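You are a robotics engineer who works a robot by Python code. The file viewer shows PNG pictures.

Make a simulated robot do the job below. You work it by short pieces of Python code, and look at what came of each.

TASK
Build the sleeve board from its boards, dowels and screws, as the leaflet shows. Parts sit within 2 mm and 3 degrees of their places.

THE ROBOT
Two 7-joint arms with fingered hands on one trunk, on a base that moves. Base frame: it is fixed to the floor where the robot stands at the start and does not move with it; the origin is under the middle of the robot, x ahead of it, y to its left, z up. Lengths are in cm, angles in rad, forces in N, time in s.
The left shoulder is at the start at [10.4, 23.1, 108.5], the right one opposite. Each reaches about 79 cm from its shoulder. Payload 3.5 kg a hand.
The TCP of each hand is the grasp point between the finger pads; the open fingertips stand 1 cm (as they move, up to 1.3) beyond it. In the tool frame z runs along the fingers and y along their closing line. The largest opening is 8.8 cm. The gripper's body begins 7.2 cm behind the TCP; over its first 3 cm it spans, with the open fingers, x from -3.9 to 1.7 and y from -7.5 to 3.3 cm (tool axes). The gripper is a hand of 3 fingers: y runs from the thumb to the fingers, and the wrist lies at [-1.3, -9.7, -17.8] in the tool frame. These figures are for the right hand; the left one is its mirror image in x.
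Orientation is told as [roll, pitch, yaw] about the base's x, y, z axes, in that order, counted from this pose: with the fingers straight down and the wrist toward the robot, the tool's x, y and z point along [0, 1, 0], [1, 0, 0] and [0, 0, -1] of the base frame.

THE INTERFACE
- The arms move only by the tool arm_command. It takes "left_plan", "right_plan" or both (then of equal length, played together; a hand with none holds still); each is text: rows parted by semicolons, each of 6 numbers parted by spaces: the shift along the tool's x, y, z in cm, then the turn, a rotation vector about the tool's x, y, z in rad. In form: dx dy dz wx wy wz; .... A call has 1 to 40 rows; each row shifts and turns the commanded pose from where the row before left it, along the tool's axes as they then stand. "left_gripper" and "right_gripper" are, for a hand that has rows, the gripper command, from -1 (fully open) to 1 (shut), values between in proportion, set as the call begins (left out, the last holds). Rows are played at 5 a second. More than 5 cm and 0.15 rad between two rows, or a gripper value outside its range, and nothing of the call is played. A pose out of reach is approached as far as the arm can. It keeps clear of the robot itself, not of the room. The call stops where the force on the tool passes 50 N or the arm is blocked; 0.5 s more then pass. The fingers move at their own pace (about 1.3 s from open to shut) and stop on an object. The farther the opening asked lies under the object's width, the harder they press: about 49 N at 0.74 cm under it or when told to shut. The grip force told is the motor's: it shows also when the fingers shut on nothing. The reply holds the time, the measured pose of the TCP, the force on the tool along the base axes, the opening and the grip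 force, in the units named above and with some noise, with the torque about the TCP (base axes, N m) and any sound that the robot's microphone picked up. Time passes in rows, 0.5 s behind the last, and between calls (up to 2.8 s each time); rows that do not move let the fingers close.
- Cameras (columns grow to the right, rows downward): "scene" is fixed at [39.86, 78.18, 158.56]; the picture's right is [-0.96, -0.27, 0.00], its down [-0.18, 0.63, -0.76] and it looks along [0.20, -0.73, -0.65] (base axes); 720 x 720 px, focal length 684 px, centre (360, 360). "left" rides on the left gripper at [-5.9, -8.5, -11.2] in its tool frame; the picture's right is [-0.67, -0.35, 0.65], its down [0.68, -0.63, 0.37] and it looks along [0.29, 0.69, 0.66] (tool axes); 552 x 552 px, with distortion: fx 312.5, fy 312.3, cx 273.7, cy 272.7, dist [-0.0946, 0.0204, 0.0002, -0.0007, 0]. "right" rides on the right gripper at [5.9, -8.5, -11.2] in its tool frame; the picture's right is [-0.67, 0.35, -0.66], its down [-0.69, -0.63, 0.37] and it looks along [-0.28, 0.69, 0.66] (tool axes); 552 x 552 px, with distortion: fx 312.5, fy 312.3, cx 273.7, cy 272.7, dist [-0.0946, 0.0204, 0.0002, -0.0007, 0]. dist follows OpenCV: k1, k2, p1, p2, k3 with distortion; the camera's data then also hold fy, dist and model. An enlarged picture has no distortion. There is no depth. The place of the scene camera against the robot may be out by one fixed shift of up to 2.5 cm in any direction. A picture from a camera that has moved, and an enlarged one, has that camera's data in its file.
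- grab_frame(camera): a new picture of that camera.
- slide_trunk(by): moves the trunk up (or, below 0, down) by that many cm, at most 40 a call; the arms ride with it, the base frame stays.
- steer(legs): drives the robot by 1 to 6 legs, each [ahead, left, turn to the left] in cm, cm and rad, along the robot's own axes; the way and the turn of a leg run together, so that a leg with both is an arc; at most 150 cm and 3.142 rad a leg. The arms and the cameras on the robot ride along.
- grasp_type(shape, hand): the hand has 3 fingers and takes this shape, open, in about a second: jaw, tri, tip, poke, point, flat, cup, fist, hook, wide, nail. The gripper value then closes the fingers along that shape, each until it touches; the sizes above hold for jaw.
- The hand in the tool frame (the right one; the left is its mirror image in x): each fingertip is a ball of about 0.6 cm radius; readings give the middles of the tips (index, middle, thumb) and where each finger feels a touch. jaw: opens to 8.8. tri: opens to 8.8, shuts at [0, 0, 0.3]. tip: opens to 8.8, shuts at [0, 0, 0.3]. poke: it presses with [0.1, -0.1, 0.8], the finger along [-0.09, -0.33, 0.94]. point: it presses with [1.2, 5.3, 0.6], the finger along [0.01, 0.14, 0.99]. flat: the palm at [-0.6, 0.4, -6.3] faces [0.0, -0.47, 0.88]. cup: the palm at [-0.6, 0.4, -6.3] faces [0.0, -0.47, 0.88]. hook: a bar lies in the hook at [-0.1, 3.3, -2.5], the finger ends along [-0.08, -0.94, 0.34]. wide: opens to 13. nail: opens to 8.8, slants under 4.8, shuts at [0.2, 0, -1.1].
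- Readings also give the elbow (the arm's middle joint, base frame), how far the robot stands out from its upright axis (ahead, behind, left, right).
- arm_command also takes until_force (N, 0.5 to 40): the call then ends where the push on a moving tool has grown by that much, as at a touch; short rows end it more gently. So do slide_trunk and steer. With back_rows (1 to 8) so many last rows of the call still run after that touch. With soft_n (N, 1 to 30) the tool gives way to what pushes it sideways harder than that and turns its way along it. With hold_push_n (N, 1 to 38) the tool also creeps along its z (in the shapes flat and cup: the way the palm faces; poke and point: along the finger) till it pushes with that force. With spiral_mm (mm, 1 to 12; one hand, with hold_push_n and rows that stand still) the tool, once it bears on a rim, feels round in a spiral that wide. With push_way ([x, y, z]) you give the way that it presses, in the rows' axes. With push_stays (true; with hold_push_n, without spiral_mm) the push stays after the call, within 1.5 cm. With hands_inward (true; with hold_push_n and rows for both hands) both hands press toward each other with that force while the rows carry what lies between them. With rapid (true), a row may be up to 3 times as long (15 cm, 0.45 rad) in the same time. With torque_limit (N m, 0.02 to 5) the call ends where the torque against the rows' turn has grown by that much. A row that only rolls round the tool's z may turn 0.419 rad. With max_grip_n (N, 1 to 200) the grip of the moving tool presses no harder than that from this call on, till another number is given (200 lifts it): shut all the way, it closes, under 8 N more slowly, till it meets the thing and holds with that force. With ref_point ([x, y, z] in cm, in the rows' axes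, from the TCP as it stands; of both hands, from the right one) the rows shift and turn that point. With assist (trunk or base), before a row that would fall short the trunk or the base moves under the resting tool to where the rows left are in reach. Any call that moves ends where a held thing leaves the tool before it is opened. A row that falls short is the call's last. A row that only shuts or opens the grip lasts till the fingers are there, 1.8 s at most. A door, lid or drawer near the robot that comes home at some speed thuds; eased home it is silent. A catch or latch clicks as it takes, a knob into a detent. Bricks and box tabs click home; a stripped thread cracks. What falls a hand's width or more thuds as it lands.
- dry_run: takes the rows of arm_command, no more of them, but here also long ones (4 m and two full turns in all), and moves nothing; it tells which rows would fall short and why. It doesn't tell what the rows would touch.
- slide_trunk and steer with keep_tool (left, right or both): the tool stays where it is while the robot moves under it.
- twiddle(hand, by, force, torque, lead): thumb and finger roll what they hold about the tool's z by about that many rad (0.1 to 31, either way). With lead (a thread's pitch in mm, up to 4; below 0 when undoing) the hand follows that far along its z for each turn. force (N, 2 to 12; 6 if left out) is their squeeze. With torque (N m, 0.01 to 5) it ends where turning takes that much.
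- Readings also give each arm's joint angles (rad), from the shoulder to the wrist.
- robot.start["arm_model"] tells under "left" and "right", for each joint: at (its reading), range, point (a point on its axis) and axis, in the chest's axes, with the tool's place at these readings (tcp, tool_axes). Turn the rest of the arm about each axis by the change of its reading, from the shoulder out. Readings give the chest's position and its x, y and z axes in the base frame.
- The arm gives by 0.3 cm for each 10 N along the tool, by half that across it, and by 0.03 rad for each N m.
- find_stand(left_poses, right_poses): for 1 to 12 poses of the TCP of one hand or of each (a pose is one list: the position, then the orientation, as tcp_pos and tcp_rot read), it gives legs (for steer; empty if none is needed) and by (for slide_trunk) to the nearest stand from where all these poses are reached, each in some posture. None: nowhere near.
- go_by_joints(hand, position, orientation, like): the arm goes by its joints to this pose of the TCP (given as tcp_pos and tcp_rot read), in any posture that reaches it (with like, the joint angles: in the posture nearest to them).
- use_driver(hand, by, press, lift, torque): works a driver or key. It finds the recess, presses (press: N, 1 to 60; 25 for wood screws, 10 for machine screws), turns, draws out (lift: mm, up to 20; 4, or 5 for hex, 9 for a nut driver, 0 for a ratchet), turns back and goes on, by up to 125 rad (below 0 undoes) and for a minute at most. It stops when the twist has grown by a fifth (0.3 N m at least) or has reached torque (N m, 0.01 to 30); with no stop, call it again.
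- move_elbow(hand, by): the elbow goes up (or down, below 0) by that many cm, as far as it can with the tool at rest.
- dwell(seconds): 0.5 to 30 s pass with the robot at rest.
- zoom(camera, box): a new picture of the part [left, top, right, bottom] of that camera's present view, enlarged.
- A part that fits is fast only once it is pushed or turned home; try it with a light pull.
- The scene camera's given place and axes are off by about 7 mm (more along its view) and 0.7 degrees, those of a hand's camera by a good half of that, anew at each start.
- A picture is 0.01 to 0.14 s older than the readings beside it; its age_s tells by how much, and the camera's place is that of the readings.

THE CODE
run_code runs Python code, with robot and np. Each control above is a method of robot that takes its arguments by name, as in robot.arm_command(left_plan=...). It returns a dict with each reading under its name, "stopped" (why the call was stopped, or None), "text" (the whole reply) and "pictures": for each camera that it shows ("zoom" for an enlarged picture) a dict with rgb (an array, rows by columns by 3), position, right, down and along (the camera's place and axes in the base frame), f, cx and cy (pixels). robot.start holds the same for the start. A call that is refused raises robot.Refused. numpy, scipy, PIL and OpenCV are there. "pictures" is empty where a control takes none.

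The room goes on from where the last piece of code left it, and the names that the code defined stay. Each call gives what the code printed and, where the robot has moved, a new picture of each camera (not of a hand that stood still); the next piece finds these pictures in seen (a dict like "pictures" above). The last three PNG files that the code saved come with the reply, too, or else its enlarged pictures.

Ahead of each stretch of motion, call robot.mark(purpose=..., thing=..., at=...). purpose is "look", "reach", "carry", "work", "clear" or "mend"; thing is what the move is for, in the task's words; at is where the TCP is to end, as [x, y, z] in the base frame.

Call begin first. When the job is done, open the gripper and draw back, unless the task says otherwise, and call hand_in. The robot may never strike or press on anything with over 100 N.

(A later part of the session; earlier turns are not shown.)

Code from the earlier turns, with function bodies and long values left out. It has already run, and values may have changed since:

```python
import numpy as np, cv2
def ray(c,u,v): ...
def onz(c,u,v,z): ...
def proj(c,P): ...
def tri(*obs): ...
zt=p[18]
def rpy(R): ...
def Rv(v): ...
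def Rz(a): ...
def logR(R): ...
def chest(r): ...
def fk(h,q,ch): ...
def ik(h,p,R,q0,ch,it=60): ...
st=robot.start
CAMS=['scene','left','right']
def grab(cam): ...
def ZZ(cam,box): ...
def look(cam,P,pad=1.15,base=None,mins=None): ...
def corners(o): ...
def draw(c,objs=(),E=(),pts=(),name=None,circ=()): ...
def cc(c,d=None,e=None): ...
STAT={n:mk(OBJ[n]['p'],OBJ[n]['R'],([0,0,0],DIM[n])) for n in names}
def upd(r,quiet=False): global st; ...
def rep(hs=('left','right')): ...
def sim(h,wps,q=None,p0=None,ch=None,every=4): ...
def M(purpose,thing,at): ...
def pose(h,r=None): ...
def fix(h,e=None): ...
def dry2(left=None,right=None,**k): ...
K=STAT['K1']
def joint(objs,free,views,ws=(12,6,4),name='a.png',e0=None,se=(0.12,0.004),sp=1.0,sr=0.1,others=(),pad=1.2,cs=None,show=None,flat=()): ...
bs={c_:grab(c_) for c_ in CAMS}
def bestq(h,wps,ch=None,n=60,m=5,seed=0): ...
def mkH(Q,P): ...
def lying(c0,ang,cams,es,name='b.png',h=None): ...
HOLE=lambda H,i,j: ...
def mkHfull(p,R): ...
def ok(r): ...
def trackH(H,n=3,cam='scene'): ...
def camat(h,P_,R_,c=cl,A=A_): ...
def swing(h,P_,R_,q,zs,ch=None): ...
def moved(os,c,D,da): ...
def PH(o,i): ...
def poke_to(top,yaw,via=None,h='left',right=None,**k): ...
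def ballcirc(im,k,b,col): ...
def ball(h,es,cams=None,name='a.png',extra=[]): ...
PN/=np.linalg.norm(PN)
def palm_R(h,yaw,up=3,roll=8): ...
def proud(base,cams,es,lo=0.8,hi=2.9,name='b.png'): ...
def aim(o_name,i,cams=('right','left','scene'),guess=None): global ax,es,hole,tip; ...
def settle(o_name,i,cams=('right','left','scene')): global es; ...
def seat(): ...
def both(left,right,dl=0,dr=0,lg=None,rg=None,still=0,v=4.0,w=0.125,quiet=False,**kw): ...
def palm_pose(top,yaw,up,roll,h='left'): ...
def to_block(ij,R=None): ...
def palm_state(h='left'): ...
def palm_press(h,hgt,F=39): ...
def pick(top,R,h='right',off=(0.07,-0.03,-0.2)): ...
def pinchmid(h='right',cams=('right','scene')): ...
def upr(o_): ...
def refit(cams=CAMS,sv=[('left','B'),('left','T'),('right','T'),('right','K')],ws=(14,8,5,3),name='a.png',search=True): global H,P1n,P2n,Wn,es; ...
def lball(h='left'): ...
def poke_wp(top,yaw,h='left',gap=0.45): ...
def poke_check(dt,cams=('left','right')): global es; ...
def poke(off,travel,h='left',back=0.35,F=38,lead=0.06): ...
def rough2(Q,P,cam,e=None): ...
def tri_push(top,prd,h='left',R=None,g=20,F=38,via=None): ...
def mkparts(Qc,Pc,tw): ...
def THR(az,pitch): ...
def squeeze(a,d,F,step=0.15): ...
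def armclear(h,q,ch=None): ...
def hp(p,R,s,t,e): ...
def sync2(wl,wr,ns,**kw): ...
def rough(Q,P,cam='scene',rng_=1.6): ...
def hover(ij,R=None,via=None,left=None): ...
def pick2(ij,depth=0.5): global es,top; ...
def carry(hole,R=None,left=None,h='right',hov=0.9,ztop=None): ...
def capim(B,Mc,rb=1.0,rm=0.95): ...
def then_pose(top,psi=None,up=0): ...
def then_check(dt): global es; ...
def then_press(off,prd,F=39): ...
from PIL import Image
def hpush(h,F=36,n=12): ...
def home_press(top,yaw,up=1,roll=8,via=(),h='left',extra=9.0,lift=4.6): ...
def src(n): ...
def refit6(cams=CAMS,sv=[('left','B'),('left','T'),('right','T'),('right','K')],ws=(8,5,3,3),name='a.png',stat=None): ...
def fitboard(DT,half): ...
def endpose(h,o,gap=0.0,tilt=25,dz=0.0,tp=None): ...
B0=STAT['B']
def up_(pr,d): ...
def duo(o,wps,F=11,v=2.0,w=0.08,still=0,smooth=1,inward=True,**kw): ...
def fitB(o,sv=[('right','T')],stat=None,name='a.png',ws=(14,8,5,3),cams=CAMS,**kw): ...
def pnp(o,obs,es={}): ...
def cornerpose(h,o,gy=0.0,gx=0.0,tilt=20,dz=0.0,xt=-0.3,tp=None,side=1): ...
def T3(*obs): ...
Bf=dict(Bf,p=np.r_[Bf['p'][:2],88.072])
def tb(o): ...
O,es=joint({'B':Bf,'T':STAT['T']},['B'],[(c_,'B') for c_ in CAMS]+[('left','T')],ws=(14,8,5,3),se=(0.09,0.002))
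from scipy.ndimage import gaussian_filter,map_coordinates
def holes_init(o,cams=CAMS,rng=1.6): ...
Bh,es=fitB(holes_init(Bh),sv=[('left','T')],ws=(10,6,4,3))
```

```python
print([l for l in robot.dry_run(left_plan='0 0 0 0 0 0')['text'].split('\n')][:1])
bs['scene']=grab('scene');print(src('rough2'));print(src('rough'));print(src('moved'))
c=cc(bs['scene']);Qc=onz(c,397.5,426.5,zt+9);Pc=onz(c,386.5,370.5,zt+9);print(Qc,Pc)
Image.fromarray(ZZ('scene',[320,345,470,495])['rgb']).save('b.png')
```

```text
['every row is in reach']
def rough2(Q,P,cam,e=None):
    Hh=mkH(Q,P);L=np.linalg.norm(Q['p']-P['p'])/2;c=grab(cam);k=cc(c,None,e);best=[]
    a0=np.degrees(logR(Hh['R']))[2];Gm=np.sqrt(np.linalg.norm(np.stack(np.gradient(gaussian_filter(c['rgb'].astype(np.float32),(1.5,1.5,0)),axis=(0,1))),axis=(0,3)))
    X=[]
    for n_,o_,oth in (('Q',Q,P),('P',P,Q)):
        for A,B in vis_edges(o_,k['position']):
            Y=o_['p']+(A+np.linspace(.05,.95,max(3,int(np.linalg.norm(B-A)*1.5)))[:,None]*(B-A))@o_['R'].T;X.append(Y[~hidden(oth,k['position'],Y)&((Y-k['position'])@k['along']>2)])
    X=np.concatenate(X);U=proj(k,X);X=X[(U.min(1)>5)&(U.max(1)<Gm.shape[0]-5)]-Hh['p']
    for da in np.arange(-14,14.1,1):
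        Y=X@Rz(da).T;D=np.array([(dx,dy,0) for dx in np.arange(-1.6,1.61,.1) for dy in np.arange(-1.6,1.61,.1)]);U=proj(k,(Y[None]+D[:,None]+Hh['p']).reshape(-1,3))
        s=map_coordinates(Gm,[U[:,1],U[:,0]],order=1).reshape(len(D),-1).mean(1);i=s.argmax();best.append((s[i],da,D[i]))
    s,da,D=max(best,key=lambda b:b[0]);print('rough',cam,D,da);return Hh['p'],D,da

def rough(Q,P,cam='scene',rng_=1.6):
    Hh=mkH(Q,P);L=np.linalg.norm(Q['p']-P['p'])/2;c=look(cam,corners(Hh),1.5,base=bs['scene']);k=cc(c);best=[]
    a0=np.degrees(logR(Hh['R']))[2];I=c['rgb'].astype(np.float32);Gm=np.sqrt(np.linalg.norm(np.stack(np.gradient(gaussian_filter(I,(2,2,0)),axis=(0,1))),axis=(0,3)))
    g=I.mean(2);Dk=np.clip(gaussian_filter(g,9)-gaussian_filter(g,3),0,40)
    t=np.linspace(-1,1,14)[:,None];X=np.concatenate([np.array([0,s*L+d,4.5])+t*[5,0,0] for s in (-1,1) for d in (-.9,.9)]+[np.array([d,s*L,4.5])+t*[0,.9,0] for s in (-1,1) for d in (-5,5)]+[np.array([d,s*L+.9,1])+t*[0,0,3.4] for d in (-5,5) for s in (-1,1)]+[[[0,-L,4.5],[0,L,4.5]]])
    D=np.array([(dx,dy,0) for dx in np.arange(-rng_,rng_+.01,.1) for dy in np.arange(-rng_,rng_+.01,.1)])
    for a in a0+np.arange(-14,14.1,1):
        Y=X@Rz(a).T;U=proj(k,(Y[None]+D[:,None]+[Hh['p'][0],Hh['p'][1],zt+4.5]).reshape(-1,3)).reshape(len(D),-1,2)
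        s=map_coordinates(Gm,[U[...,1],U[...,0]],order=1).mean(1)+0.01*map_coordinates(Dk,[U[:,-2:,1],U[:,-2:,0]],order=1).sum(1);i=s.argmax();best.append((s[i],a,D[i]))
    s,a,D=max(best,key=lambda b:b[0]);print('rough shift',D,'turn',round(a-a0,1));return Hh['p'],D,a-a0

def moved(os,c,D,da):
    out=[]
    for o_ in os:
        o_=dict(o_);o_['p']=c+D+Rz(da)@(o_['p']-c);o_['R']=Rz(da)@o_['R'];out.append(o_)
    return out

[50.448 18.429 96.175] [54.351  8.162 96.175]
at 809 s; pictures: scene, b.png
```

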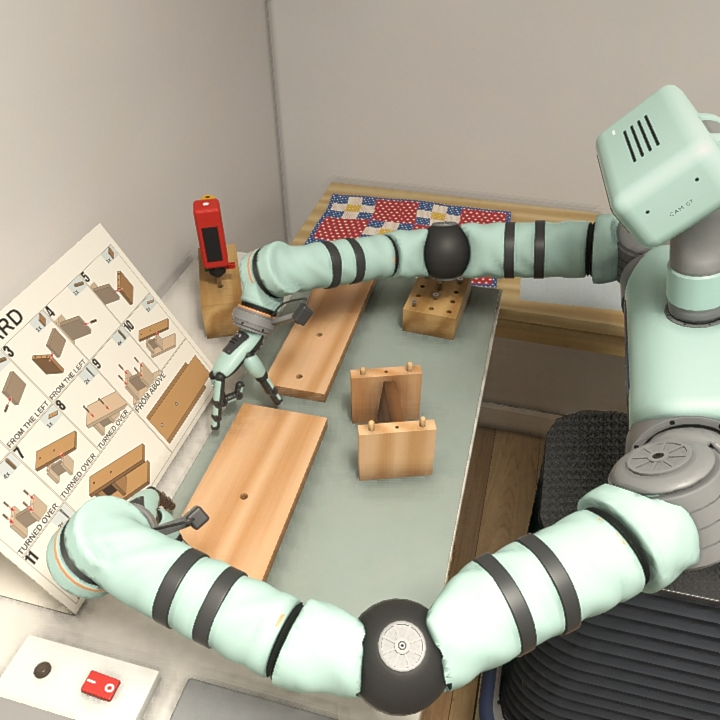

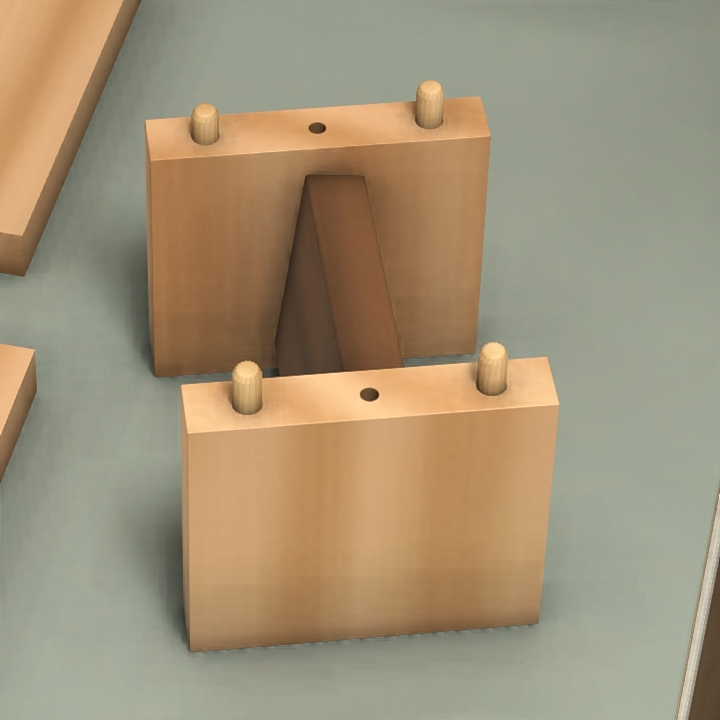

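```python
def fitHs(Q,W,P,name='a.png',ws=(10,6,4,3),flat=(),sp=0.2,sr=0.02):
    c_=look('scene',np.r_[corners(Q),corners(P)],1.15,base=bs['scene'])
    O,_=joint({'Q':Q,'W':W,'P':P},['Q','W','P'],[('scene',n_) for n_ in 'QWP'],cs=[c_]*3,ws=ws,name=None,flat=flat,sp=sp,sr=sr)
    if name: Image.fromarray(np.array(draw(c_,[O[n_] for n_ in 'QWP']))).save(name)
    Hh=mkH(O['Q'],O['P']);print('H',Hh['p'],'yaw %.2f'%np.degrees(logR(Hh['R']))[2],'spacing %.3f'%np.linalg.norm((O['Q']['p']-O['P']['p'])[:2]),'twists',[round(float(np.degrees(np.arcsin(v_@Hh['R'][:,0]))),2) for v_ in (O['Q']['R'][:,1],O['W']['R'][:,0],O['P']['R'][:,1])])
    return O['Q'],O['W'],O['P']
HQ,HW,HP=fitHs(*mkparts(Qc,Pc,-7),flat=('Q','P'),name=None,sr=0.05)
HQ,HW,HP=fitHs(HQ,HW,HP,sp=0.03,ws=(5,3,3))
DT=np.array([PH(o_,i_) for o_ in (HQ,HP) for i_ in (-1,1)]);print(fitboard(DT,15))
```

```text
Q [50.495 18.548 91.675] d [0.047 0.119 0.   ] drot [0.  0.  0.1] sd [0.006 0.009 0.2  ] [2.86 2.86 0.14]
W [52.465 13.32  91.571] d [ 0.066  0.025 -0.104] drot [ 0.12 -0.03  0.04] sd [0.078 0.187 0.19 ] [2.61 0.96 0.51]
P [54.357  8.393 91.675] d [0.006 0.231 0.   ] drot [0.   0.   0.21] sd [0.007 0.012 0.2  ] [2.86 2.86 0.18]
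  [('s:Q', 9, 0.31), ('s:W', 3, 0.35), ('s:P', 9, 0.54)]
H [52.426 13.47  91.675] yaw 20.83 spacing 10.864 twists [0.0, -7.07, 0.0]
Q [50.498 18.536 91.664] d [ 0.003 -0.011 -0.011] drot [-0.14 -0.02 -0.05] sd [0.007 0.019 0.022] [0.12 0.1  0.15]
W [52.467 13.32  91.57 ] d [ 0.002 -0.001 -0.001] drot [-0.07 -0.06  0.01] sd [0.015 0.028 0.029] [0.67 0.23 0.19]
P [54.361  8.38  91.67 ] d [ 0.004 -0.013 -0.005] drot [-0.3  -0.1  -0.05] sd [0.008 0.021 0.021] [0.14 0.11 0.18]
  [('s:Q', 9, 0.26), ('s:W', 4, 0.25), ('s:P', 9, 0.25)]
H [52.429 13.458 91.667] yaw 20.83 spacing 10.866 twists [0.01, -7.13, -0.01]
resid [[-0.006, 0.024], [-0.007, 0.026], [0.01, -0.032], [0.004, -0.018]]
(array([54.809,  7.214]), np.float64(20.845906231738024))
at 809 s; pictures: a.png
```

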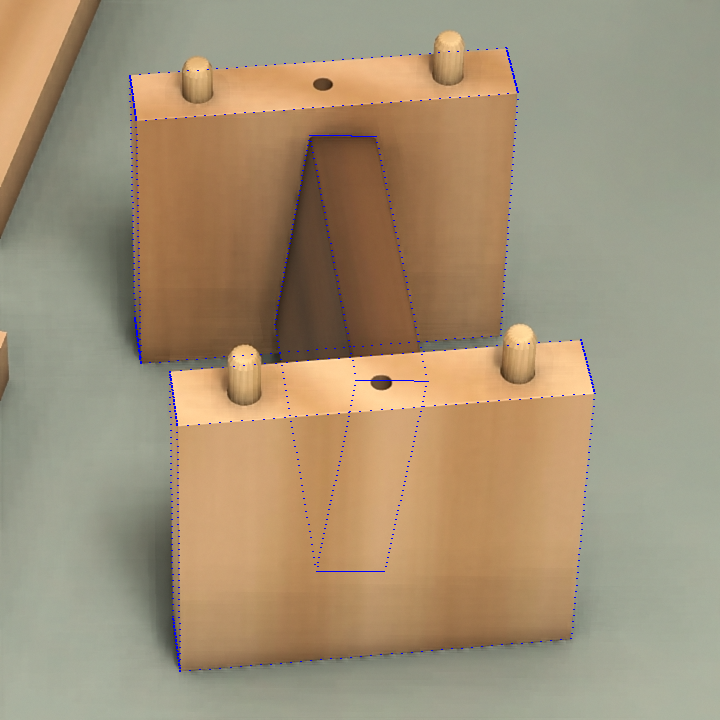

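```python
Bf=dict(B0,p=np.array([68.0,27.3,88.072]),R=Rz(0));Bf=holes_init(Bf,rng=2.0);Bf['p'][2]=88.072
Bf,es=fitB(Bf,sv=[('left','T')],ws=(12,7,4,3),flat=('B',))
TF={'left':np.array([[-0.94,8.21,-2.15],[0.97,8.88,-1.6],[-3.41,4.79,-3.98]])};TF['right']=TF['left']*[-1,1,1]
FD=np.array([0,PN[2],-PN[1]])
def flatpose(h,o,gap=0.0,tilt=20,roll=16,dz=-0.02,xt=0.0,tp=None):
    s=1 if h=='left' else -1;hl=o['boxes'][0][1][1];tp=TF[h] if tp is None else np.array(tp);t=np.radians(tilt)
    n=np.array([0,-s*np.cos(t),np.sin(t)]);f=np.array([0,-s*np.sin(t),-np.cos(t)]);R=np.stack([np.cross(f,n),f,n],1)@np.stack([[1,0,0],FD,PN],1).T
    R=Rv(-n*s*np.radians(roll))@R;d=R@(tp[1]-tp[0]);R=Rz(-np.degrees(np.arctan(d[1]/d[0])))@R
    R=o['R']@R;return o['p']+o['R']@np.array([xt,s*(hl+0.58+gap),dz])-R@(tp[0]+tp[1])/2,R
cB,yB=fitboard(DT,15);B1=dict(B0,p=np.r_[cB,zt+9+2.3],R=Rz(yB))
for h in ('left','right'):
    g0=flatpose(h,Bf,0.5);g1=flatpose(h,B1);print(h,g0[0],np.degrees(rpy(g0[1])).round(),((g0[0]+TF[h]@g0[1].T-Bf['p'])@Bf['R']).round(2).tolist(),'cam',g0[0]+g0[1]@np.array([-5.9 if h=='left' else 5.9,-8.5,-11.2]),'wrist',g0[0]+g0[1]@np.array([1.3 if h=='left' else -1.3,-9.7,-17.8]))
    print(st[h+'_joint angles']);bq=bestq(h,[up_(g0,[0,0,5]),g0,up_(g0,[0,0,11.5]),up_(g1,[0,0,1]),g1],m=6)
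```

```text
holes off [[-0.3, 0.15, 0.0], [-0.05, 0.2, 0.0]]
B [68.289 27.551 88.072] d [ 0.309  0.075 -0.   ] drot [-0.   -0.   -0.29] sd [0.011 0.027 1.   ] [5.73 5.73 0.06]
 e left [0.076 0.011 0.097] [-0.4 -0.3 -0.5]
 e right [ 0.138 -0.033 -0.021] [0.5 1.1 0.1]
  [('s:B', 4, 0.04), ('l:B', 3, 0.3), ('r:B', 5, 0.08), ('l:T', 6, 0.09)]
B [68.289 27.551 88.072] [0.   0.   1.03]
resid [[-0.006, 0.024], [-0.007, 0.026], [0.01, -0.032], [0.004, -0.018]]
left [69.503 40.3   96.001] [ 64.  73. 142.] [[1.04, 16.08, 0.09], [-1.04, 16.08, -0.13], [4.59, 16.69, 2.95]] cam [ 79.615  48.437 104.002] wrist [ 74.617  55.998 107.834]
[1.316, 1.073, -0.731, 0.976, 2.491, -1.67, -0.045]
  none
right [69.962 14.855 96.001] [ -64.   73. -140.] [[1.04, -16.08, 0.09], [-1.04, -16.08, -0.13], [4.59, -16.69, 2.95]] cam [ 80.362   7.088 104.002] wrist [ 75.639  -0.649 107.834]
[1.606, 0.401, -0.885, 0.923, 1.977, -1.299, 0.339]
  marg 0.50 [ 1.94  0.46 -1.47  0.63 -1.09  1.83 -1.72] -> [ 1.99  1.02 -1.56  1.18 -1.22  2.23 -2.18] elbmin 109 sing 1.75
  marg 0.50 [ 1.85  0.43 -1.16  0.63 -1.43  1.92 -1.68] -> [ 1.83  1.   -1.25  1.18 -1.46  2.35 -2.13] elbmin 107 sing 1.84
  marg 0.50 [ 2.08  0.44 -1.95  0.63 -0.61  1.78 -1.84] -> [ 2.24  0.97 -2.04  1.18 -0.89  2.13 -2.33] elbmin 112 sing 1.68
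  marg 0.41 [ 1.8   0.4  -0.95  0.63 -1.68  2.   -1.68] -> [ 1.74  0.96 -1.05  1.18 -1.64  2.45 -2.13] elbmin 105 sing 1.93
  marg 0.34 [ 2.12  0.41 -2.11  0.63 -2.48 -1.78  2.35] -> [ 2.28  0.95 -2.13  1.18 -2.52 -2.12  2.23] elbmin 113 sing 1.68
  marg 0.29 [ 2.14  0.4  -2.18  0.63 -0.38  1.78 -1.92] -> [ 2.35  0.91 -2.28  1.17 -0.74  2.11 -2.44] elbmin 113 sing 1.68
at 809 s; pictures: a.png
```

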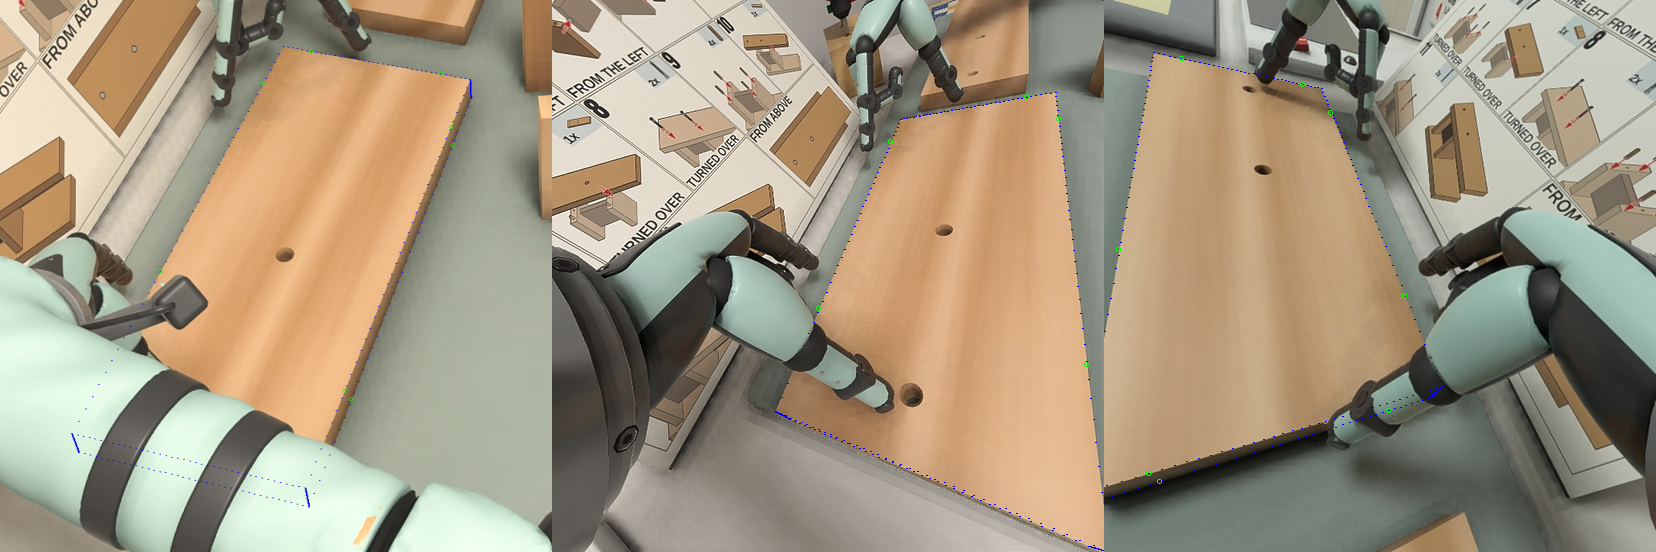

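```python
TJ={'right':np.array([[0.5,4.9,0.2],[-0.9,5.0,0.3],[0,-5,0.1]])};TJ['left']=TJ['right']*[-1,1,1]
def pairpose(h,o,gap=0.0,tilt=38,dz=-0.12,xt=0.0,tp=None):
    s=1 if h=='left' else -1;hl=o['boxes'][0][1][1];tp=TJ[h] if tp is None else np.array(tp)
    d=(tp[1]-tp[0])*s;d/=np.linalg.norm(d);ax=np.cross(d,[1.,0,0]);Q=Rv(ax/np.linalg.norm(ax)*np.arccos(d[0]))
    R=o['R']@THR(90*s,-tilt)@Q;return o['p']+o['R']@np.array([xt,s*(hl+0.58+gap),dz])-R@(tp[0]+tp[1])/2,R
for tilt in (35,):
  for h in ('left','right'):
    g0=pairpose(h,Bf,0.5,tilt);g1=pairpose(h,B1,0,tilt);print(h,g0[0],np.degrees(rpy(g0[1])).round(),((g0[0]+TJ[h]@g0[1].T-Bf['p'])@Bf['R']).round(2).tolist(),'cam',g0[0]+g0[1]@np.array([-5.9 if h=='left' else 5.9,-8.5,-11.2]),'wrist',g0[0]+g0[1]@np.array([1.3 if h=='left' else -1.3,-9.7,-17.8]))
    print(st[h+'_joint angles']);bq=bestq(h,[up_(g0,[0,0,5]),g0,up_(g0,[0,0,11.5]),up_(g1,[0,0,1]),g1],m=8)
    p,R=pose(h);sim(h,[(p+[0,0,4],R),up_(g0,[0,0,5]),g0,up_(g0,[0,0,11.5]),g1],every=4)
```

```text
left [68.638 39.735 90.958] [ 7. 35. 96.] [[0.7, 16.08, -0.12], [-0.7, 16.08, -0.12], [0.92, 8.03, 5.65]] cam [ 75.914  39.443 104.354] wrist [ 69.258  42.005 111.134]
[1.316, 1.073, -0.731, 0.976, 2.491, -1.67, -0.045]
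  marg 0.46 [ 1.92  1.24 -1.57  1.26 -1.95  2.05 -1.82] -> [ 1.97  1.15 -1.18  2.06 -1.77  2.08 -0.5 ] elbmin 113 sing 1.93
  marg 0.45 [ 2.06  1.23 -1.82  1.26 -1.75  1.91 -1.79] -> [ 2.22  1.19 -1.5   2.06 -1.56  1.85 -0.48] elbmin 116 sing 1.79
  marg 0.43 [ 1.76  1.23 -1.3   1.26 -2.17  2.21 -1.89] -> [ 1.73  1.03 -0.86  2.05 -2.08  2.43 -0.61] elbmin 111 sing 2.10
  marg 0.30 [ 2.28  1.15 -2.24  1.25 -1.42  1.7  -1.78] -> [ 2.62  1.13 -2.01  2.06 -1.25  1.54 -0.53] elbmin 120 sing 1.54
  marg 0.09 [ 1.65  1.2  -1.09  1.25 -2.38  2.36 -1.98] -> [ 1.6   0.92 -0.68  2.04 -2.42  2.77 -0.84] elbmin 108 sing 2.26
  marg 0.05 [ 2.39  1.07 -2.48  1.24 -1.2   1.59 -1.82] -> [ 2.85  1.01 -2.32  2.05 -1.01  1.35 -0.65] elbmin 122 sing 1.35
  marg 0.03 [ 1.54  1.15 -0.89  1.25 -2.63  2.54 -2.11] -> [ 1.59  0.91 -0.66  2.04 -2.48  2.83 -0.88] elbmin 106 sing 2.45
0 [72.6 37.6 94.1] q [ 1.4   1.08 -0.75  0.95  2.53 -1.74  0.03] elb [ 43.  51. 105.] wr [ 72.  50. 110.] err 0.000
4 [71.8 38.1 94.5] q [ 1.4   1.23 -0.87  1.2   2.35 -1.53  0.55] elb [ 41.  54. 107.] wr [ 69.  49. 111.] err 0.000
8 [70.9 38.5 94.9] q [ 1.5   1.32 -1.03  1.34  2.23 -1.52  1.15] elb [ 40.  54. 109.] wr [ 67.  47. 113.] err 0.000
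12 [70.1 39.  95.3] q [ 1.64  1.33 -1.2   1.39  2.23 -1.68  1.76] elb [ 40.  54. 112.] wr [ 67.  44. 115.] err 0.000
16 [69.3 39.4 95.7] q [ 1.79  1.29 -1.38  1.34  2.38 -1.91  2.33] elb [ 41.  52. 114.] wr [ 68.  43. 116.] err 0.000
20 [68.6 39.7 91.7] q [ 1.8   1.24 -1.51  1.29  2.47 -1.96  2.67] elb [ 42.  51. 113.] wr [ 69.  42. 112.] err 0.000
24 [ 66.3  36.9 102.3] q [ 2.07  1.27 -1.58  1.35  2.74 -2.21  2.94] elb [ 41.  50. 119.] wr [ 67.  39. 122.] err 0.000
28 [ 56.2  24.5 101.7] q [ 2.81  1.11 -2.44  1.92  2.83 -1.42  2.97] elb [ 35.  44. 131.] wr [ 56.  27. 121.] err 0.041
30 [ 51.2  18.3 101.4] q [ 2.94  0.97 -2.54  2.13  2.83 -1.07  2.97] elb [ 33.  40. 134.] wr [ 50.  23. 119.] err 0.152
right [69.077 15.388 90.958] [ -7.  35. -94.] [[0.7, -16.08, -0.12], [-0.7, -16.08, -0.12], [0.92, -8.03, 5.65]] cam [ 76.339  15.943 104.354] wrist [ 69.779  13.142 111.134]
[1.606, 0.401, -0.885, 0.923, 1.977, -1.299, 0.339]
  marg 0.39 [ 2.1   0.21 -1.52  0.6  -1.9   2.11 -1.48] -> [ 2.1   1.03 -1.46  1.65 -1.85  2.1  -1.58] elbmin 111 sing 2.00
  marg 0.39 [ 2.16  0.21 -1.72  0.6  -1.65  2.02 -1.46] -> [ 2.26  1.03 -1.69  1.65 -1.66  1.92 -1.54] elbmin 113 sing 1.90
  marg 0.39 [ 2.03  0.2  -1.29  0.6  -2.19  2.22 -1.53] -> [ 1.94  1.   -1.22  1.65 -2.1   2.31 -1.66] elbmin 110 sing 2.12
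  marg 0.39 [ 2.21  0.2  -1.91  0.6  -1.41  1.95 -1.46] -> [ 2.42  1.   -1.93  1.65 -1.46  1.76 -1.55] elbmin 114 sing 1.76
  marg 0.30 [ 2.29  0.15 -2.21  0.6  -1.07  1.87 -1.5 ] -> [ 2.63  0.89 -2.27  1.64 -1.15  1.55 -1.61] elbmin 116 sing 1.55
  marg 0.05 [ 2.34  0.1  -2.44  0.59 -0.81  1.83 -1.56] -> [ 2.77  0.76 -2.52  1.63 -0.88  1.42 -1.73] elbmin 116 sing 1.42
  marg 0.03 [ 2.32 -0.3   2.33  0.59 -1.15 -2.13  2.53] -> [ 2.71 -0.36  2.41  1.63 -1.47 -1.92  1.28] elbmin 111 sing 1.92
  marg 0.03 [ 2.01 -0.35  1.22  0.6   0.18 -2.68  2.97] -> [ 2.71 -0.36  2.41  1.63 -1.47 -1.92  1.28] elbmin 104 sing 1.92
0 [73.2 14.7 94.2] q [ 1.67  0.41 -0.87  0.89  2.03 -1.37  0.38] elb [ 50. -15. 105.] wr [ 73.   2. 110.] err 0.000
4 [72.4 14.8 94.5] q [ 1.74  0.5  -1.05  1.08  1.9  -1.33  1.08] elb [ 50. -17. 107.] wr [ 70.   4. 111.] err 0.000
8 [71.5 15.  94.9] q [ 1.85  0.51 -1.21  1.13  1.92 -1.45  1.72] elb [ 50. -16. 110.] wr [ 68.   6. 113.] err 0.000
12 [70.7 15.1 95.3] q [ 1.96  0.45 -1.34  1.05  2.11 -1.64  2.26] elb [ 50. -13. 113.] wr [ 67.   9. 114.] err 0.000
16 [69.8 15.3 95.6] q [ 2.06  0.34 -1.45  0.86  2.4  -1.87  2.72] elb [ 49. -10. 114.] wr [ 68.  12. 116.] err 0.000
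20 [69.1 15.4 93.7] q [ 2.14  0.22 -1.79  0.65  2.83 -1.92  2.97] elb [ 48.  -6. 115.] wr [ 70.  13. 114.] err 0.007
24 [ 68.4  14.  102.4] q [ 2.21  0.01 -1.41  0.06  2.83 -2.51  2.97] elb [ 45.   1. 115.] wr [ 70.  12. 123.] err 0.106
28 [ 61.3   0.  101.6] q [ 2.15  0.19 -1.    0.06  2.83 -2.83  2.97] elb [ 47.  -5. 117.] wr [ 74.   2. 124.] err 0.454
29 [ 59.5  -3.5 101.4] q [ 2.14  0.24 -0.98  0.06  2.83 -2.83  2.97] elb [ 48.  -6. 117.] wr [ 75.  -1. 124.] err 0.549
at 809 s; pictures: none, as the robot has not moved
```

```python
def thumbpose(h,o,gap=0.0,pitch=44,dz=0.1,xt=0.0,tp=None,az=0):
    s=1 if h=='left' else -1;hl=o['boxes'][0][1][1];tp=np.array([0,-4.97,0.1]) if tp is None else np.array(tp)
    R=o['R']@THR(-s*(90-az),pitch);return o['p']+o['R']@np.array([xt,s*(hl+0.55+gap),dz])-R@tp,R
W_={}
for h in ('left','right'):
    g0=thumbpose(h,Bf,0.5);g1=thumbpose(h,B1);p,R=pose(h)
    W_[h]=[(p+[0,0,2.5],R),up_(g0,[0,0,3.5]),g0,up_(g0,[0,0,11.5]),up_(g1,[0,0,1]),g1]
    print(h,'cam',g0[0]+g0[1]@np.array([-5.9 if h=='left' else 5.9,-8.5,-11.2]));q=sim(h,W_[h],every=3)
print(dry2(W_['left'],W_['right']).split('\nleft fing')[0])
c=cc(bs['scene']);print('dock corner if 2.5 high',onz(c,160,672,89.3),onz(c,28,636,89.3),'tray',onz(c,188,680,87.5))
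print(tri((cc(grab('right')),150,50),(c,160,672)) if False else '')
```

```text
left cam [61.913 53.879 93.848]
0 [72.4 37.8 92.8] q [ 1.35  1.08 -0.71  0.96  2.54 -1.71 -0.06] elb [ 43.  51. 104.] wr [ 71.  51. 108.] err 0.000
3 [70.7 38.7 93.7] q [ 1.2   1.1  -0.53  0.97  2.74 -1.76 -0.38] elb [ 41.  53. 101.] wr [ 69.  55. 106.] err 0.000
6 [69.1 39.5 94.6] q [ 1.1   0.94 -0.12  0.87  2.83 -2.12 -0.47] elb [41. 51. 97.] wr [ 69.  58. 103.] err 0.000
9 [68.1 40.1 92.7] q [ 1.15  0.66  0.52  0.73  2.83 -2.83 -0.11] elb [44. 46. 95.] wr [69. 59. 99.] err 0.023
12 [ 67.2  39.1 103.2] q [ 1.22  0.68  0.55  0.95  2.83 -2.74  0.13] elb [44. 48. 97.] wr [ 68.  58. 108.] err 0.055
15 [ 59.8  29.9 103.2] q [ 0.99  0.38  0.63  1.76  2.61 -2.48  0.39] elb [42. 40. 87.] wr [ 58.  49. 109.] err 0.000
18 [ 52.4  20.7 103.1] q [ 0.88  0.11  0.53  2.31  2.31 -2.38  0.62] elb [39. 33. 83.] wr [ 47.  39. 109.] err 0.000
19 [ 50.5  18.5 102.1] q [ 0.83  0.02  0.48  2.42  2.22 -2.39  0.65] elb [37. 30. 81.] wr [ 45.  37. 108.] err 0.000
right cam [62.867  1.01  93.848]
0 [73.  14.7 92.8] q [ 1.62  0.42 -0.85  0.94  2.   -1.31  0.31] elb [ 50. -16. 103.] wr [ 72.   1. 108.] err 0.000
3 [71.2 14.8 93.7] q [ 1.44  0.47 -0.7   1.15  2.01 -1.17 -0.04] elb [ 49. -19.  99.] wr [ 71.  -2. 106.] err 0.000
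6 [69.5 14.9 94.7] q [ 1.3   0.42 -0.53  1.21  2.15 -1.19 -0.47] elb [ 48. -20.  95.] wr [ 70.  -4. 103.] err 0.000
9 [68.5 15.  93.7] q [ 1.23  0.36 -0.44  1.18  2.26 -1.27 -0.73] elb [ 47. -19.  92.] wr [ 70.  -4. 100.] err 0.000
12 [ 67.5  12.9 103.2] q [ 1.36  0.47 -0.42  1.27  2.36 -1.34 -0.53] elb [ 48. -21.  97.] wr [ 70.  -6. 109.] err 0.000
15 [ 62.2   2.2 103.1] q [ 1.22  0.69 -0.34  1.42  2.73 -1.65 -0.48] elb [ 46. -28.  96.] wr [ 68. -16. 109.] err 0.000
17 [ 59.1  -4.  102.1] q [ 1.09  0.53  0.04  1.46  2.83 -2.17 -0.11] elb [ 44. -23.  90.] wr [ 67. -22. 108.] err 0.021
left hand would fall short: row 13 (row 13: joint 5 at its end (1 is at the shoulder); short by 2.6 cm and 0.017 rad; another posture of the arm reaches the last pose; with assist the robot looks for a place from which the rows are in reach)
dock corner if 2.5 high [67.743 52.544 89.3  ] [83.42  52.682 89.3  ] tray [65.228 51.877 87.5  ]
at 809 s; pictures: scene
```

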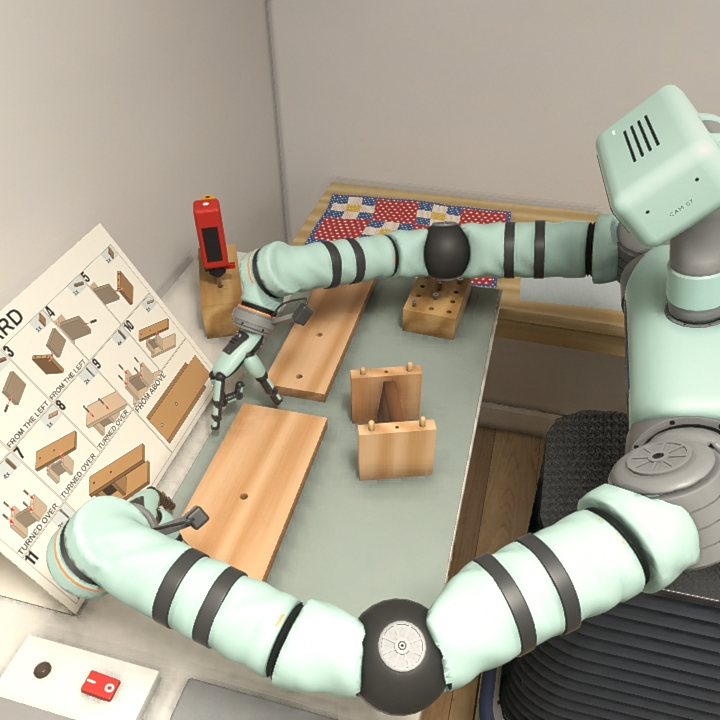

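```python
for azl,azr in ((30,35),(38,40)):
  W_={}
  for h,az in (('left',azl),('right',azr)):
    g0=thumbpose(h,Bf,0.5,az=az);g1=thumbpose(h,B1,az=az);p,R=pose(h)
    W_[h]=[(p+[0,0,2.5],R),up_(g0,[0,0,3.5]),g0,up_(g0,[0,0,11.5]),up_(g1,[0,0,1]),g1]
    print(h,az,'cam',g0[0]+g0[1]@np.array([-5.9 if h=='left' else 5.9,-8.5,-11.2]));q=sim(h,W_[h],every=4);print(armclear(h,q))
  print(dry2(W_['left'],W_['right']).split('\nleft fing')[0])
```

```text
left 30 cam [57.588 49.459 93.848]
0 [72.5 37.8 92.8] q [ 1.33  1.1  -0.71  1.    2.51 -1.67 -0.05] elb [ 42.  52. 104.] wr [ 71.  51. 108.] err 0.000
4 [70.9 39.5 94.2] q [ 0.93  1.21 -0.35  1.29  2.57 -1.3  -0.51] elb [ 36.  56. 100.] wr [ 64.  55. 105.] err 0.000
8 [69.8 40.6 93.4] q [ 0.69  1.1  -0.1   1.34  2.67 -1.24 -0.88] elb [33. 56. 95.] wr [61. 58. 99.] err 0.000
12 [ 66.2  36.3 103.2] q [ 0.64  1.33 -0.05  1.71  2.56 -0.91 -0.63] elb [ 30.  60. 100.] wr [ 56.  53. 109.] err 0.000
16 [ 56.3  24.6 103.1] q [-0.09  2.02  0.33  2.4   2.42  0.26 -0.67] elb [ 24.  59. 118.] wr [ 43.  39. 109.] err 0.000
18 [ 52.   19.5 102.1] q [-1.12  2.1   1.35  2.48  2.83  0.55 -1.3 ] elb [ 28.  58. 116.] wr [ 41.  34. 108.] err 0.092
(np.float64(20.6), np.float64(48.8))
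right 35 cam [57.881  6.184 93.848]
0 [73.1 14.7 92.8] q [ 1.62  0.44 -0.87  0.98  1.96 -1.28  0.36] elb [ 50. -17. 103.] wr [ 72.   2. 108.] err 0.000
4 [71.5 14.5 94.3] q [ 1.38  0.62 -0.83  1.52  1.43 -0.8   0.38] elb [ 48. -24.  98.] wr [ 64.  -1. 105.] err 0.000
8 [70.5 14.4 93.9] q [ 1.18  0.6  -0.75  1.68  1.03 -0.54  0.33] elb [ 45. -25.  93.] wr [ 61.  -2. 100.] err 0.000
12 [ 67.7   8.9 103.2] q [ 1.29  0.87 -0.7   1.82  1.51 -0.6   0.18] elb [ 45. -31. 100.] wr [ 60.  -9. 109.] err 0.000
16 [ 61.2  -3.9 102.1] q [ 0.93  1.12 -0.35  1.9   2.44 -0.9  -0.53] elb [ 37. -40.  98.] wr [ 58. -23. 108.] err 0.000
(np.float64(11.4), np.float64(10.8))
left hand would fall short: row 19, 20, 21 (row 19: joint 4 at its end (1 is at the shoulder); short by 1.9 cm and 0.017 rad; the last pose is in reach with the trunk moved by 5.0 cm; with assist the robot looks for a place from which the rows are in reach)
left 38 cam [56.874 47.953 93.848]
0 [72.5 37.8 92.8] q [ 1.33  1.1  -0.71  1.01  2.5  -1.66 -0.04] elb [ 42.  52. 104.] wr [ 71.  51. 108.] err 0.000
4 [71.1 39.7 94.2] q [ 0.89  1.24 -0.35  1.37  2.48 -1.17 -0.47] elb [ 35.  57. 100.] wr [ 63.  55. 105.] err 0.000
8 [70.2 40.9 93.4] q [ 0.61  1.13 -0.07  1.47  2.53 -1.01 -0.85] elb [31. 57. 94.] wr [59. 57. 99.] err 0.000
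12 [ 66.6  36.7 103.2] q [ 0.56  1.4  -0.04  1.81  2.4  -0.69 -0.55] elb [ 28.  60. 101.] wr [ 54.  52. 109.] err 0.000
16 [ 56.6  25.  103.1] q [ 0.02  2.1   0.22  2.48  2.7   0.48 -0.97] elb [ 24.  58. 120.] wr [ 42.  37. 109.] err 0.000
18 [ 52.3  19.9 102.1] q [-1.08  2.16  1.3   2.48  2.83  0.77 -1.36] elb [ 30.  57. 117.] wr [ 41.  32. 107.] err 0.144
(np.float64(20.0), np.float64(47.2))
right 40 cam [57.458  7.137 93.848]
0 [73.1 14.7 92.8] q [ 1.62  0.44 -0.88  0.99  1.96 -1.28  0.37] elb [ 50. -17. 103.] wr [ 72.   2. 108.] err 0.000
4 [71.7 14.4 94.3] q [ 1.39  0.63 -0.86  1.55  1.32 -0.79  0.52] elb [ 48. -24.  99.] wr [ 64.  -1. 105.] err 0.000
8 [70.8 14.2 93.8] q [ 1.16  0.59 -0.76  1.72  0.79 -0.6   0.58] elb [ 45. -25.  92.] wr [ 60.  -2. 100.] err 0.000
12 [ 68.1   8.9 103.2] q [ 1.31  0.89 -0.73  1.88  1.25 -0.61  0.46] elb [ 45. -32. 100.] wr [ 59.  -8. 109.] err 0.000
16 [ 61.5  -4.  102.1] q [ 0.94  1.21 -0.43  1.96  2.38 -0.72 -0.53] elb [ 36. -41. 100.] wr [ 56. -23. 108.] err 0.000
(np.float64(13.7), np.float64(12.2))
left hand would fall short: row 18, 19, 20, 21 (row 18: joint 3, 4 at its end (1 is at the shoulder); short by 0.7 cm and 0.017 rad; the last pose is in reach with the trunk moved by 10.0 cm; with assist the robot looks for a place from which the rows are in reach)
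at 809 s; pictures: scene
```

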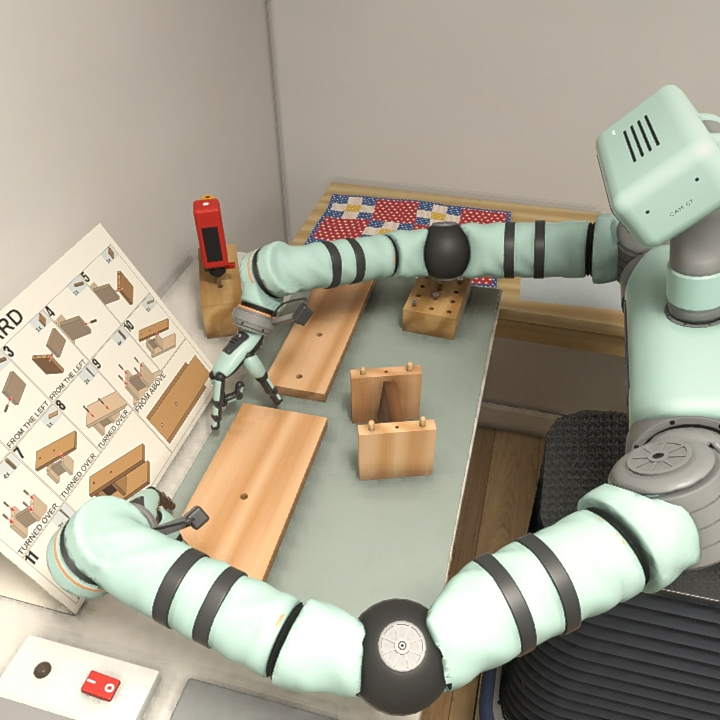

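```python
c=cc(bs['scene']);kl=cc(grab('left'))
# leaflet plane: top right corner from two views is not needed exactly; take its far edge from the scene and the known foot
o_,d_=ray(c,100,225);ts=(6.14-o_[1])/d_[1];print('leaflet top corner',o_+ts*d_)
ch=chest(st);QF={}
def jpath(h,q1,q2,n=8):
    for t in np.linspace(0,1,n+1):
        P_,R_,pts,_=fk(h,q1+(q2-q1)*t,ch);T_=P_+np.array([[0,5.5,0.8],[0,-5.5,0.8],[-5.9 if h=='left' else 5.9,-8.5,-11.2]])@R_.T;print('  ',T_.round().astype(int).tolist(),'elb',pts[3].round(),'wr',pts[5].round())
for h,qg in (('left',[1.92,1.24,-1.57,1.26,-1.95,2.05,-1.82]),('right',[2.16,0.21,-1.72,0.6,-1.65,2.02,-1.46])):
    g0=pairpose(h,Bf,0.6,33,dz=-0.02);p,R=pose(h)
    q1=ik(h,p+[-3,0,7],R,np.array(st[h+'_joint angles']),ch)[0];q2,e,_=ik(h,g0[0]+[-1,0,6],g0[1],np.array(qg),ch);QF[h]=q2;print(h,q1.round(2),q2.round(2),e);jpath(h,q1,q2)
```

```text
leaflet top corner [ 96.43    6.14  112.232]
left [ 1.37  1.2  -0.72  1.15  2.57 -1.73  0.13] [ 1.95  1.27 -1.59  1.32 -1.98  2.08 -1.8 ] 1.1361255205190958e-05
   [[73, 33, 96], [66, 41, 96], [63, 43, 110]] elb [ 41.  53. 106.] wr [ 69.  50. 113.]
   [[83, 39, 97], [75, 46, 96], [67, 42, 106]] elb [ 41.  53. 107.] wr [ 69.  48. 114.]
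   [[91, 43, 104], [83, 51, 102], [71, 44, 105]] elb [ 42.  53. 109.] wr [ 69.  47. 114.]
   [[93, 40, 114], [88, 50, 113], [75, 47, 108]] elb [ 42.  52. 110.] wr [ 69.  45. 115.]
   [[90, 32, 118], [87, 42, 122], [78, 46, 112]] elb [ 42.  52. 111.] wr [ 69.  44. 116.]
   [[84, 24, 114], [83, 31, 122], [79, 43, 116]] elb [ 42.  52. 113.] wr [ 69.  43. 116.]
   [[77, 24, 103], [77, 25, 114], [78, 39, 116]] elb [ 42.  51. 114.] wr [ 69.  42. 116.]
   [[72, 32, 95], [72, 27, 105], [76, 37, 113]] elb [ 42.  51. 115.] wr [ 69.  42. 117.]
   [[67, 44, 93], [68, 35, 99], [75, 39, 110]] elb [ 41.  51. 116.] wr [ 68.  41. 117.]
right [ 1.68  0.5  -0.89  1.11  2.03 -1.38  0.54] [ 2.19  0.23 -1.73  0.66 -1.65  2.05 -1.44] 3.9501408102565725e-05
   [[74, 19, 96], [66, 11, 96], [64, 9, 110]] elb [ 50. -18. 106.] wr [ 70.   2. 113.]
   [[82, 20, 100], [76, 12, 96], [67, 11, 107]] elb [ 51. -16. 107.] wr [ 70.   4. 113.]
   [[86, 23, 107], [83, 14, 102], [70, 12, 105]] elb [ 50. -14. 108.] wr [ 70.   6. 113.]
   [[84, 27, 113], [86, 17, 109], [74, 13, 105]] elb [ 50. -13. 110.] wr [ 70.   8. 113.]
   [[77, 32, 114], [83, 23, 115], [76, 14, 107]] elb [ 50. -11. 111.] wr [ 69.  10. 113.]
   [[70, 34, 108], [77, 29, 115], [77, 16, 109]] elb [ 50. -10. 112.] wr [ 69.  11. 114.]
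   [[66, 31, 99], [71, 31, 109], [76, 18, 110]] elb [ 49.  -8. 114.] wr [ 69.  12. 114.]
   [[66, 22, 93], [68, 27, 103], [75, 18, 110]] elb [ 48.  -7. 115.] wr [ 69.  13. 116.]
   [[68, 11, 93], [68, 20, 99], [75, 16, 110]] elb [ 48.  -5. 116.] wr [ 69.  14. 117.]
at 809 s; pictures: none, as the robot has not moved
```

```python
TILT=33;G={h:pairpose(h,Bf,0.6,TILT,dz=0.0) for h in ('left','right')}
pl,Rl=pose('left');pr,Rr=pose('right')
M('mend','base board',G['right'][0]+[-1,0,5])
both([(pl+[-1,0.5,3],Rl),(pl+[-13,4,8],Rl)],[(pr+[-0.5,0,3],Rr),(pr+[-4,0,6],Rr)],quiet=True)
for h in ('right','left'): upd(robot.grasp_type(shape='jaw',hand=h),True)
for h in ('left',): jpath(h,np.array(st[h+'_joint angles']),QF[h])
upd(robot.go_by_joints(hand='right',position=list(G['right'][0]+[0,0,4.5]),orientation=list(rpy(G['right'][1])),like=list(QF['right'])),True);rep()
```

```text
[[63, 37, 98], [55, 45, 98], [53, 46, 111]] elb [ 31.  60. 109.] wr [ 58.  54. 114.]
   [[74, 42, 98], [66, 49, 96], [58, 46, 106]] elb [ 32.  59. 109.] wr [ 60.  53. 114.]
   [[83, 46, 104], [76, 54, 101], [63, 48, 104]] elb [ 34.  58. 109.] wr [ 61.  51. 113.]
   [[86, 43, 112], [82, 53, 110], [69, 50, 106]] elb [ 35.  57. 110.] wr [ 63.  50. 113.]
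   [[84, 34, 115], [82, 45, 119], [73, 49, 109]] elb [ 37.  56. 111.] wr [ 64.  48. 113.]
   [[79, 26, 111], [79, 34, 119], [75, 45, 113]] elb [ 38.  55. 112.] wr [ 66.  46. 114.]
   [[73, 26, 102], [74, 27, 112], [76, 41, 113]] elb [ 40.  54. 113.] wr [ 67.  45. 115.]
   [[70, 33, 94], [70, 28, 104], [75, 38, 112]] elb [ 41.  52. 115.] wr [ 68.  43. 116.]
   [[67, 44, 93], [68, 35, 99], [75, 39, 110]] elb [ 41.  51. 116.] wr [ 68.  41. 117.]
t 817.7 stopped: None
  left [59.67, 40.99, 98.33] [-23.4  -0.2 -45.2] F [-0.1, -0.3, 0.0] M [-0.02, 0.02, 0.0] w 8.64 gf 0.1 elb [30.19, 59.47, 109.77] q [ 1.05  1.6  -0.59  1.6   2.74 -1.54  0.08]
  right [68.97, 15.43, 95.57] [ -6.7  32.7 -94. ] F [0.1, 0.4, 0.3] M [-0.03, -0.04, 0.01] w 8.03 gf 0.1 elb [47.05, -5.0, 115.13] q [ 2.16  0.19 -1.74  0.58 -1.66  2.04 -1.46]
  | stops so far: 4, the hardest at 51 N
at 818 s; pictures: scene, right, left
```

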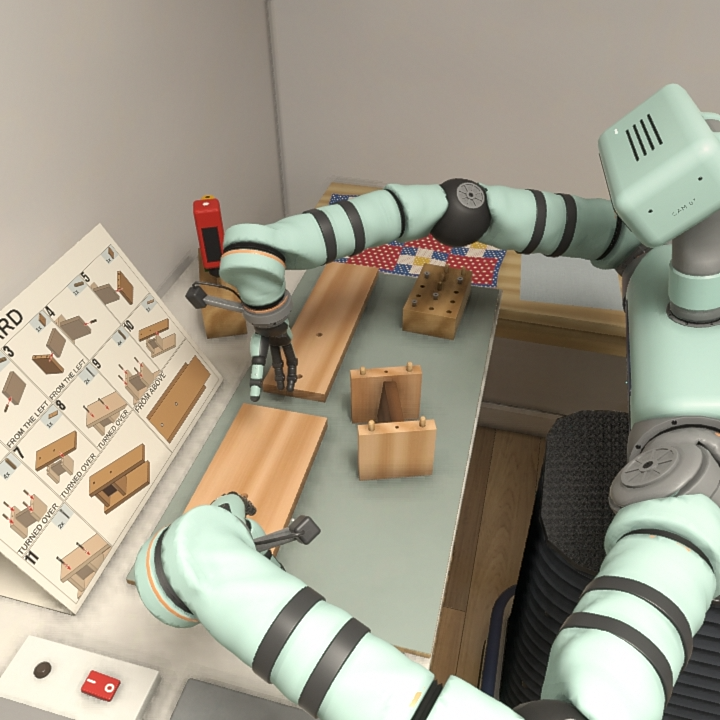

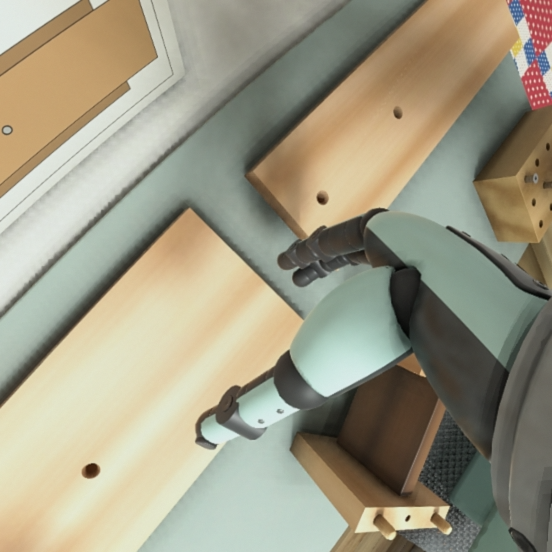

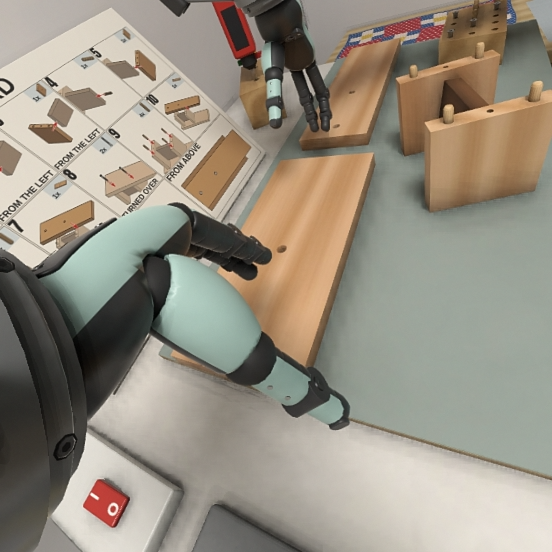

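```python
bs['scene']=grab('scene');P1n,Wn,P2n=HQ,HW,HP
O,es=refit6(cams=('scene','left'),sv=[('left','B'),('left','T'),('left','K')],stat={'B':Bf,'T':STAT['T'],'K':K},name='b.png');HQ,HW,HP=O['Q'],O['W'],O['P']
DT=np.array([PH(o_,i_) for o_ in (HQ,HP) for i_ in (-1,1)]);cB,yB=fitboard(DT,15);print(cB,yB);B1=dict(B0,p=np.r_[cB,zt+9+2.3],R=Rz(yB))
M('mend','base board',G['left'][0]+[0,0,4.5])
upd(robot.go_by_joints(hand='left',position=list(G['left'][0]+[0,0,4.5]),orientation=list(rpy(G['left'][1])),like=list(QF['left'])),True);rep();print(st['left_fingertips'],st['right_fingertips'])
Bf,es=fitB(Bf,sv=[('right','T')],ws=(8,5,3),flat=('B',))
for h in ('left','right'): fix(h,es[h])
```

```text
Q [50.526 18.415 91.525] d [ 0.028 -0.121 -0.139] drot [ 0.13 -0.07  0.09] sd [0.007 0.03  0.033] [0.11 0.07 0.12]
W [52.476 13.254 91.504] d [ 0.009 -0.066 -0.066] drot [-0.3   0.02  0.1 ] sd [0.015 0.04  0.033] [0.4  0.16 0.19]
P [54.4    8.245 91.541] d [ 0.039 -0.135 -0.129] drot [ 0.11 -0.    0.01] sd [0.008 0.029 0.026] [0.13 0.09 0.16]
 e left [ 0.079 -0.07   0.088] [ 2.  -3.1  0.1]
  [('s:Q', 9, 0.24), ('s:W', 5, 0.17), ('s:P', 9, 0.16), ('l:Q', 7, 0.2), ('l:W', 4, 0.23), ('l:P', 7, 0.28), ('l:B', 6, 0.26), ('l:T', 9, 0.26), ('l:K', 6, 1.14)]
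resid [[-0.009, 0.03], [-0.011, 0.036], [0.012, -0.038], [0.008, -0.029]]
[54.845  7.079] 20.901560967922684
t 829.1 stopped: None
  left [68.62, 39.75, 95.43] [ 6.9 32.8 95.7] F [0.1, 0.0, -0.3] M [-0.01, -0.04, -0.03] w 8.65 gf 0.0 elb [41.63, 50.34, 116.39] q [ 1.95  1.25 -1.63  1.29 -1.94  2.02 -1.79]
  right [68.97, 15.39, 95.6] [ -6.7  32.7 -94.1] F [-1.0, -0.3, -0.3] M [0.01, -0.03, 0.0] w 8.03 gf 0.1 elb [47.64, -4.83, 115.25] q [ 2.17  0.19 -1.74  0.59 -1.66  2.04 -1.46]
  | stops so far: 4, the hardest at 51 N
[[-0.49, 4.9, 0.22], [0.88, 4.98, 0.4], [-0.02, -4.96, 0.17]] [[0.43, 4.83, 0.2], [-0.84, 5.03, 0.3], [0.07, -4.99, 0.15]]
B [68.286 27.554 88.072] d [-0.004  0.003 -0.   ] drot [ 0.    0.   -0.01] sd [0.013 0.011 1.   ] [5.73 5.73 0.05]
 e left [-0.027 -0.066  0.005] [ 0.8 -0.  -0.3]
 e right [-0.059  0.039  0.05 ] [-0.5 -1.5  0.5]
  [('s:B', 6, 0.05), ('l:B', 4, 0.2), ('r:B', 4, 0.37), ('r:T', 6, 0.23)]
B [68.286 27.554 88.072] [0.   0.   1.03]
est left [68.709 39.798 95.476] [ 6.85 32.87 95.8 ] read [68.62, 39.75, 95.43]
est right [69.053 15.38  95.483] [ -6.74  32.71 -93.96] read [68.97, 15.39, 95.6]
at 835 s; pictures: scene, left, b.png, a.png
```

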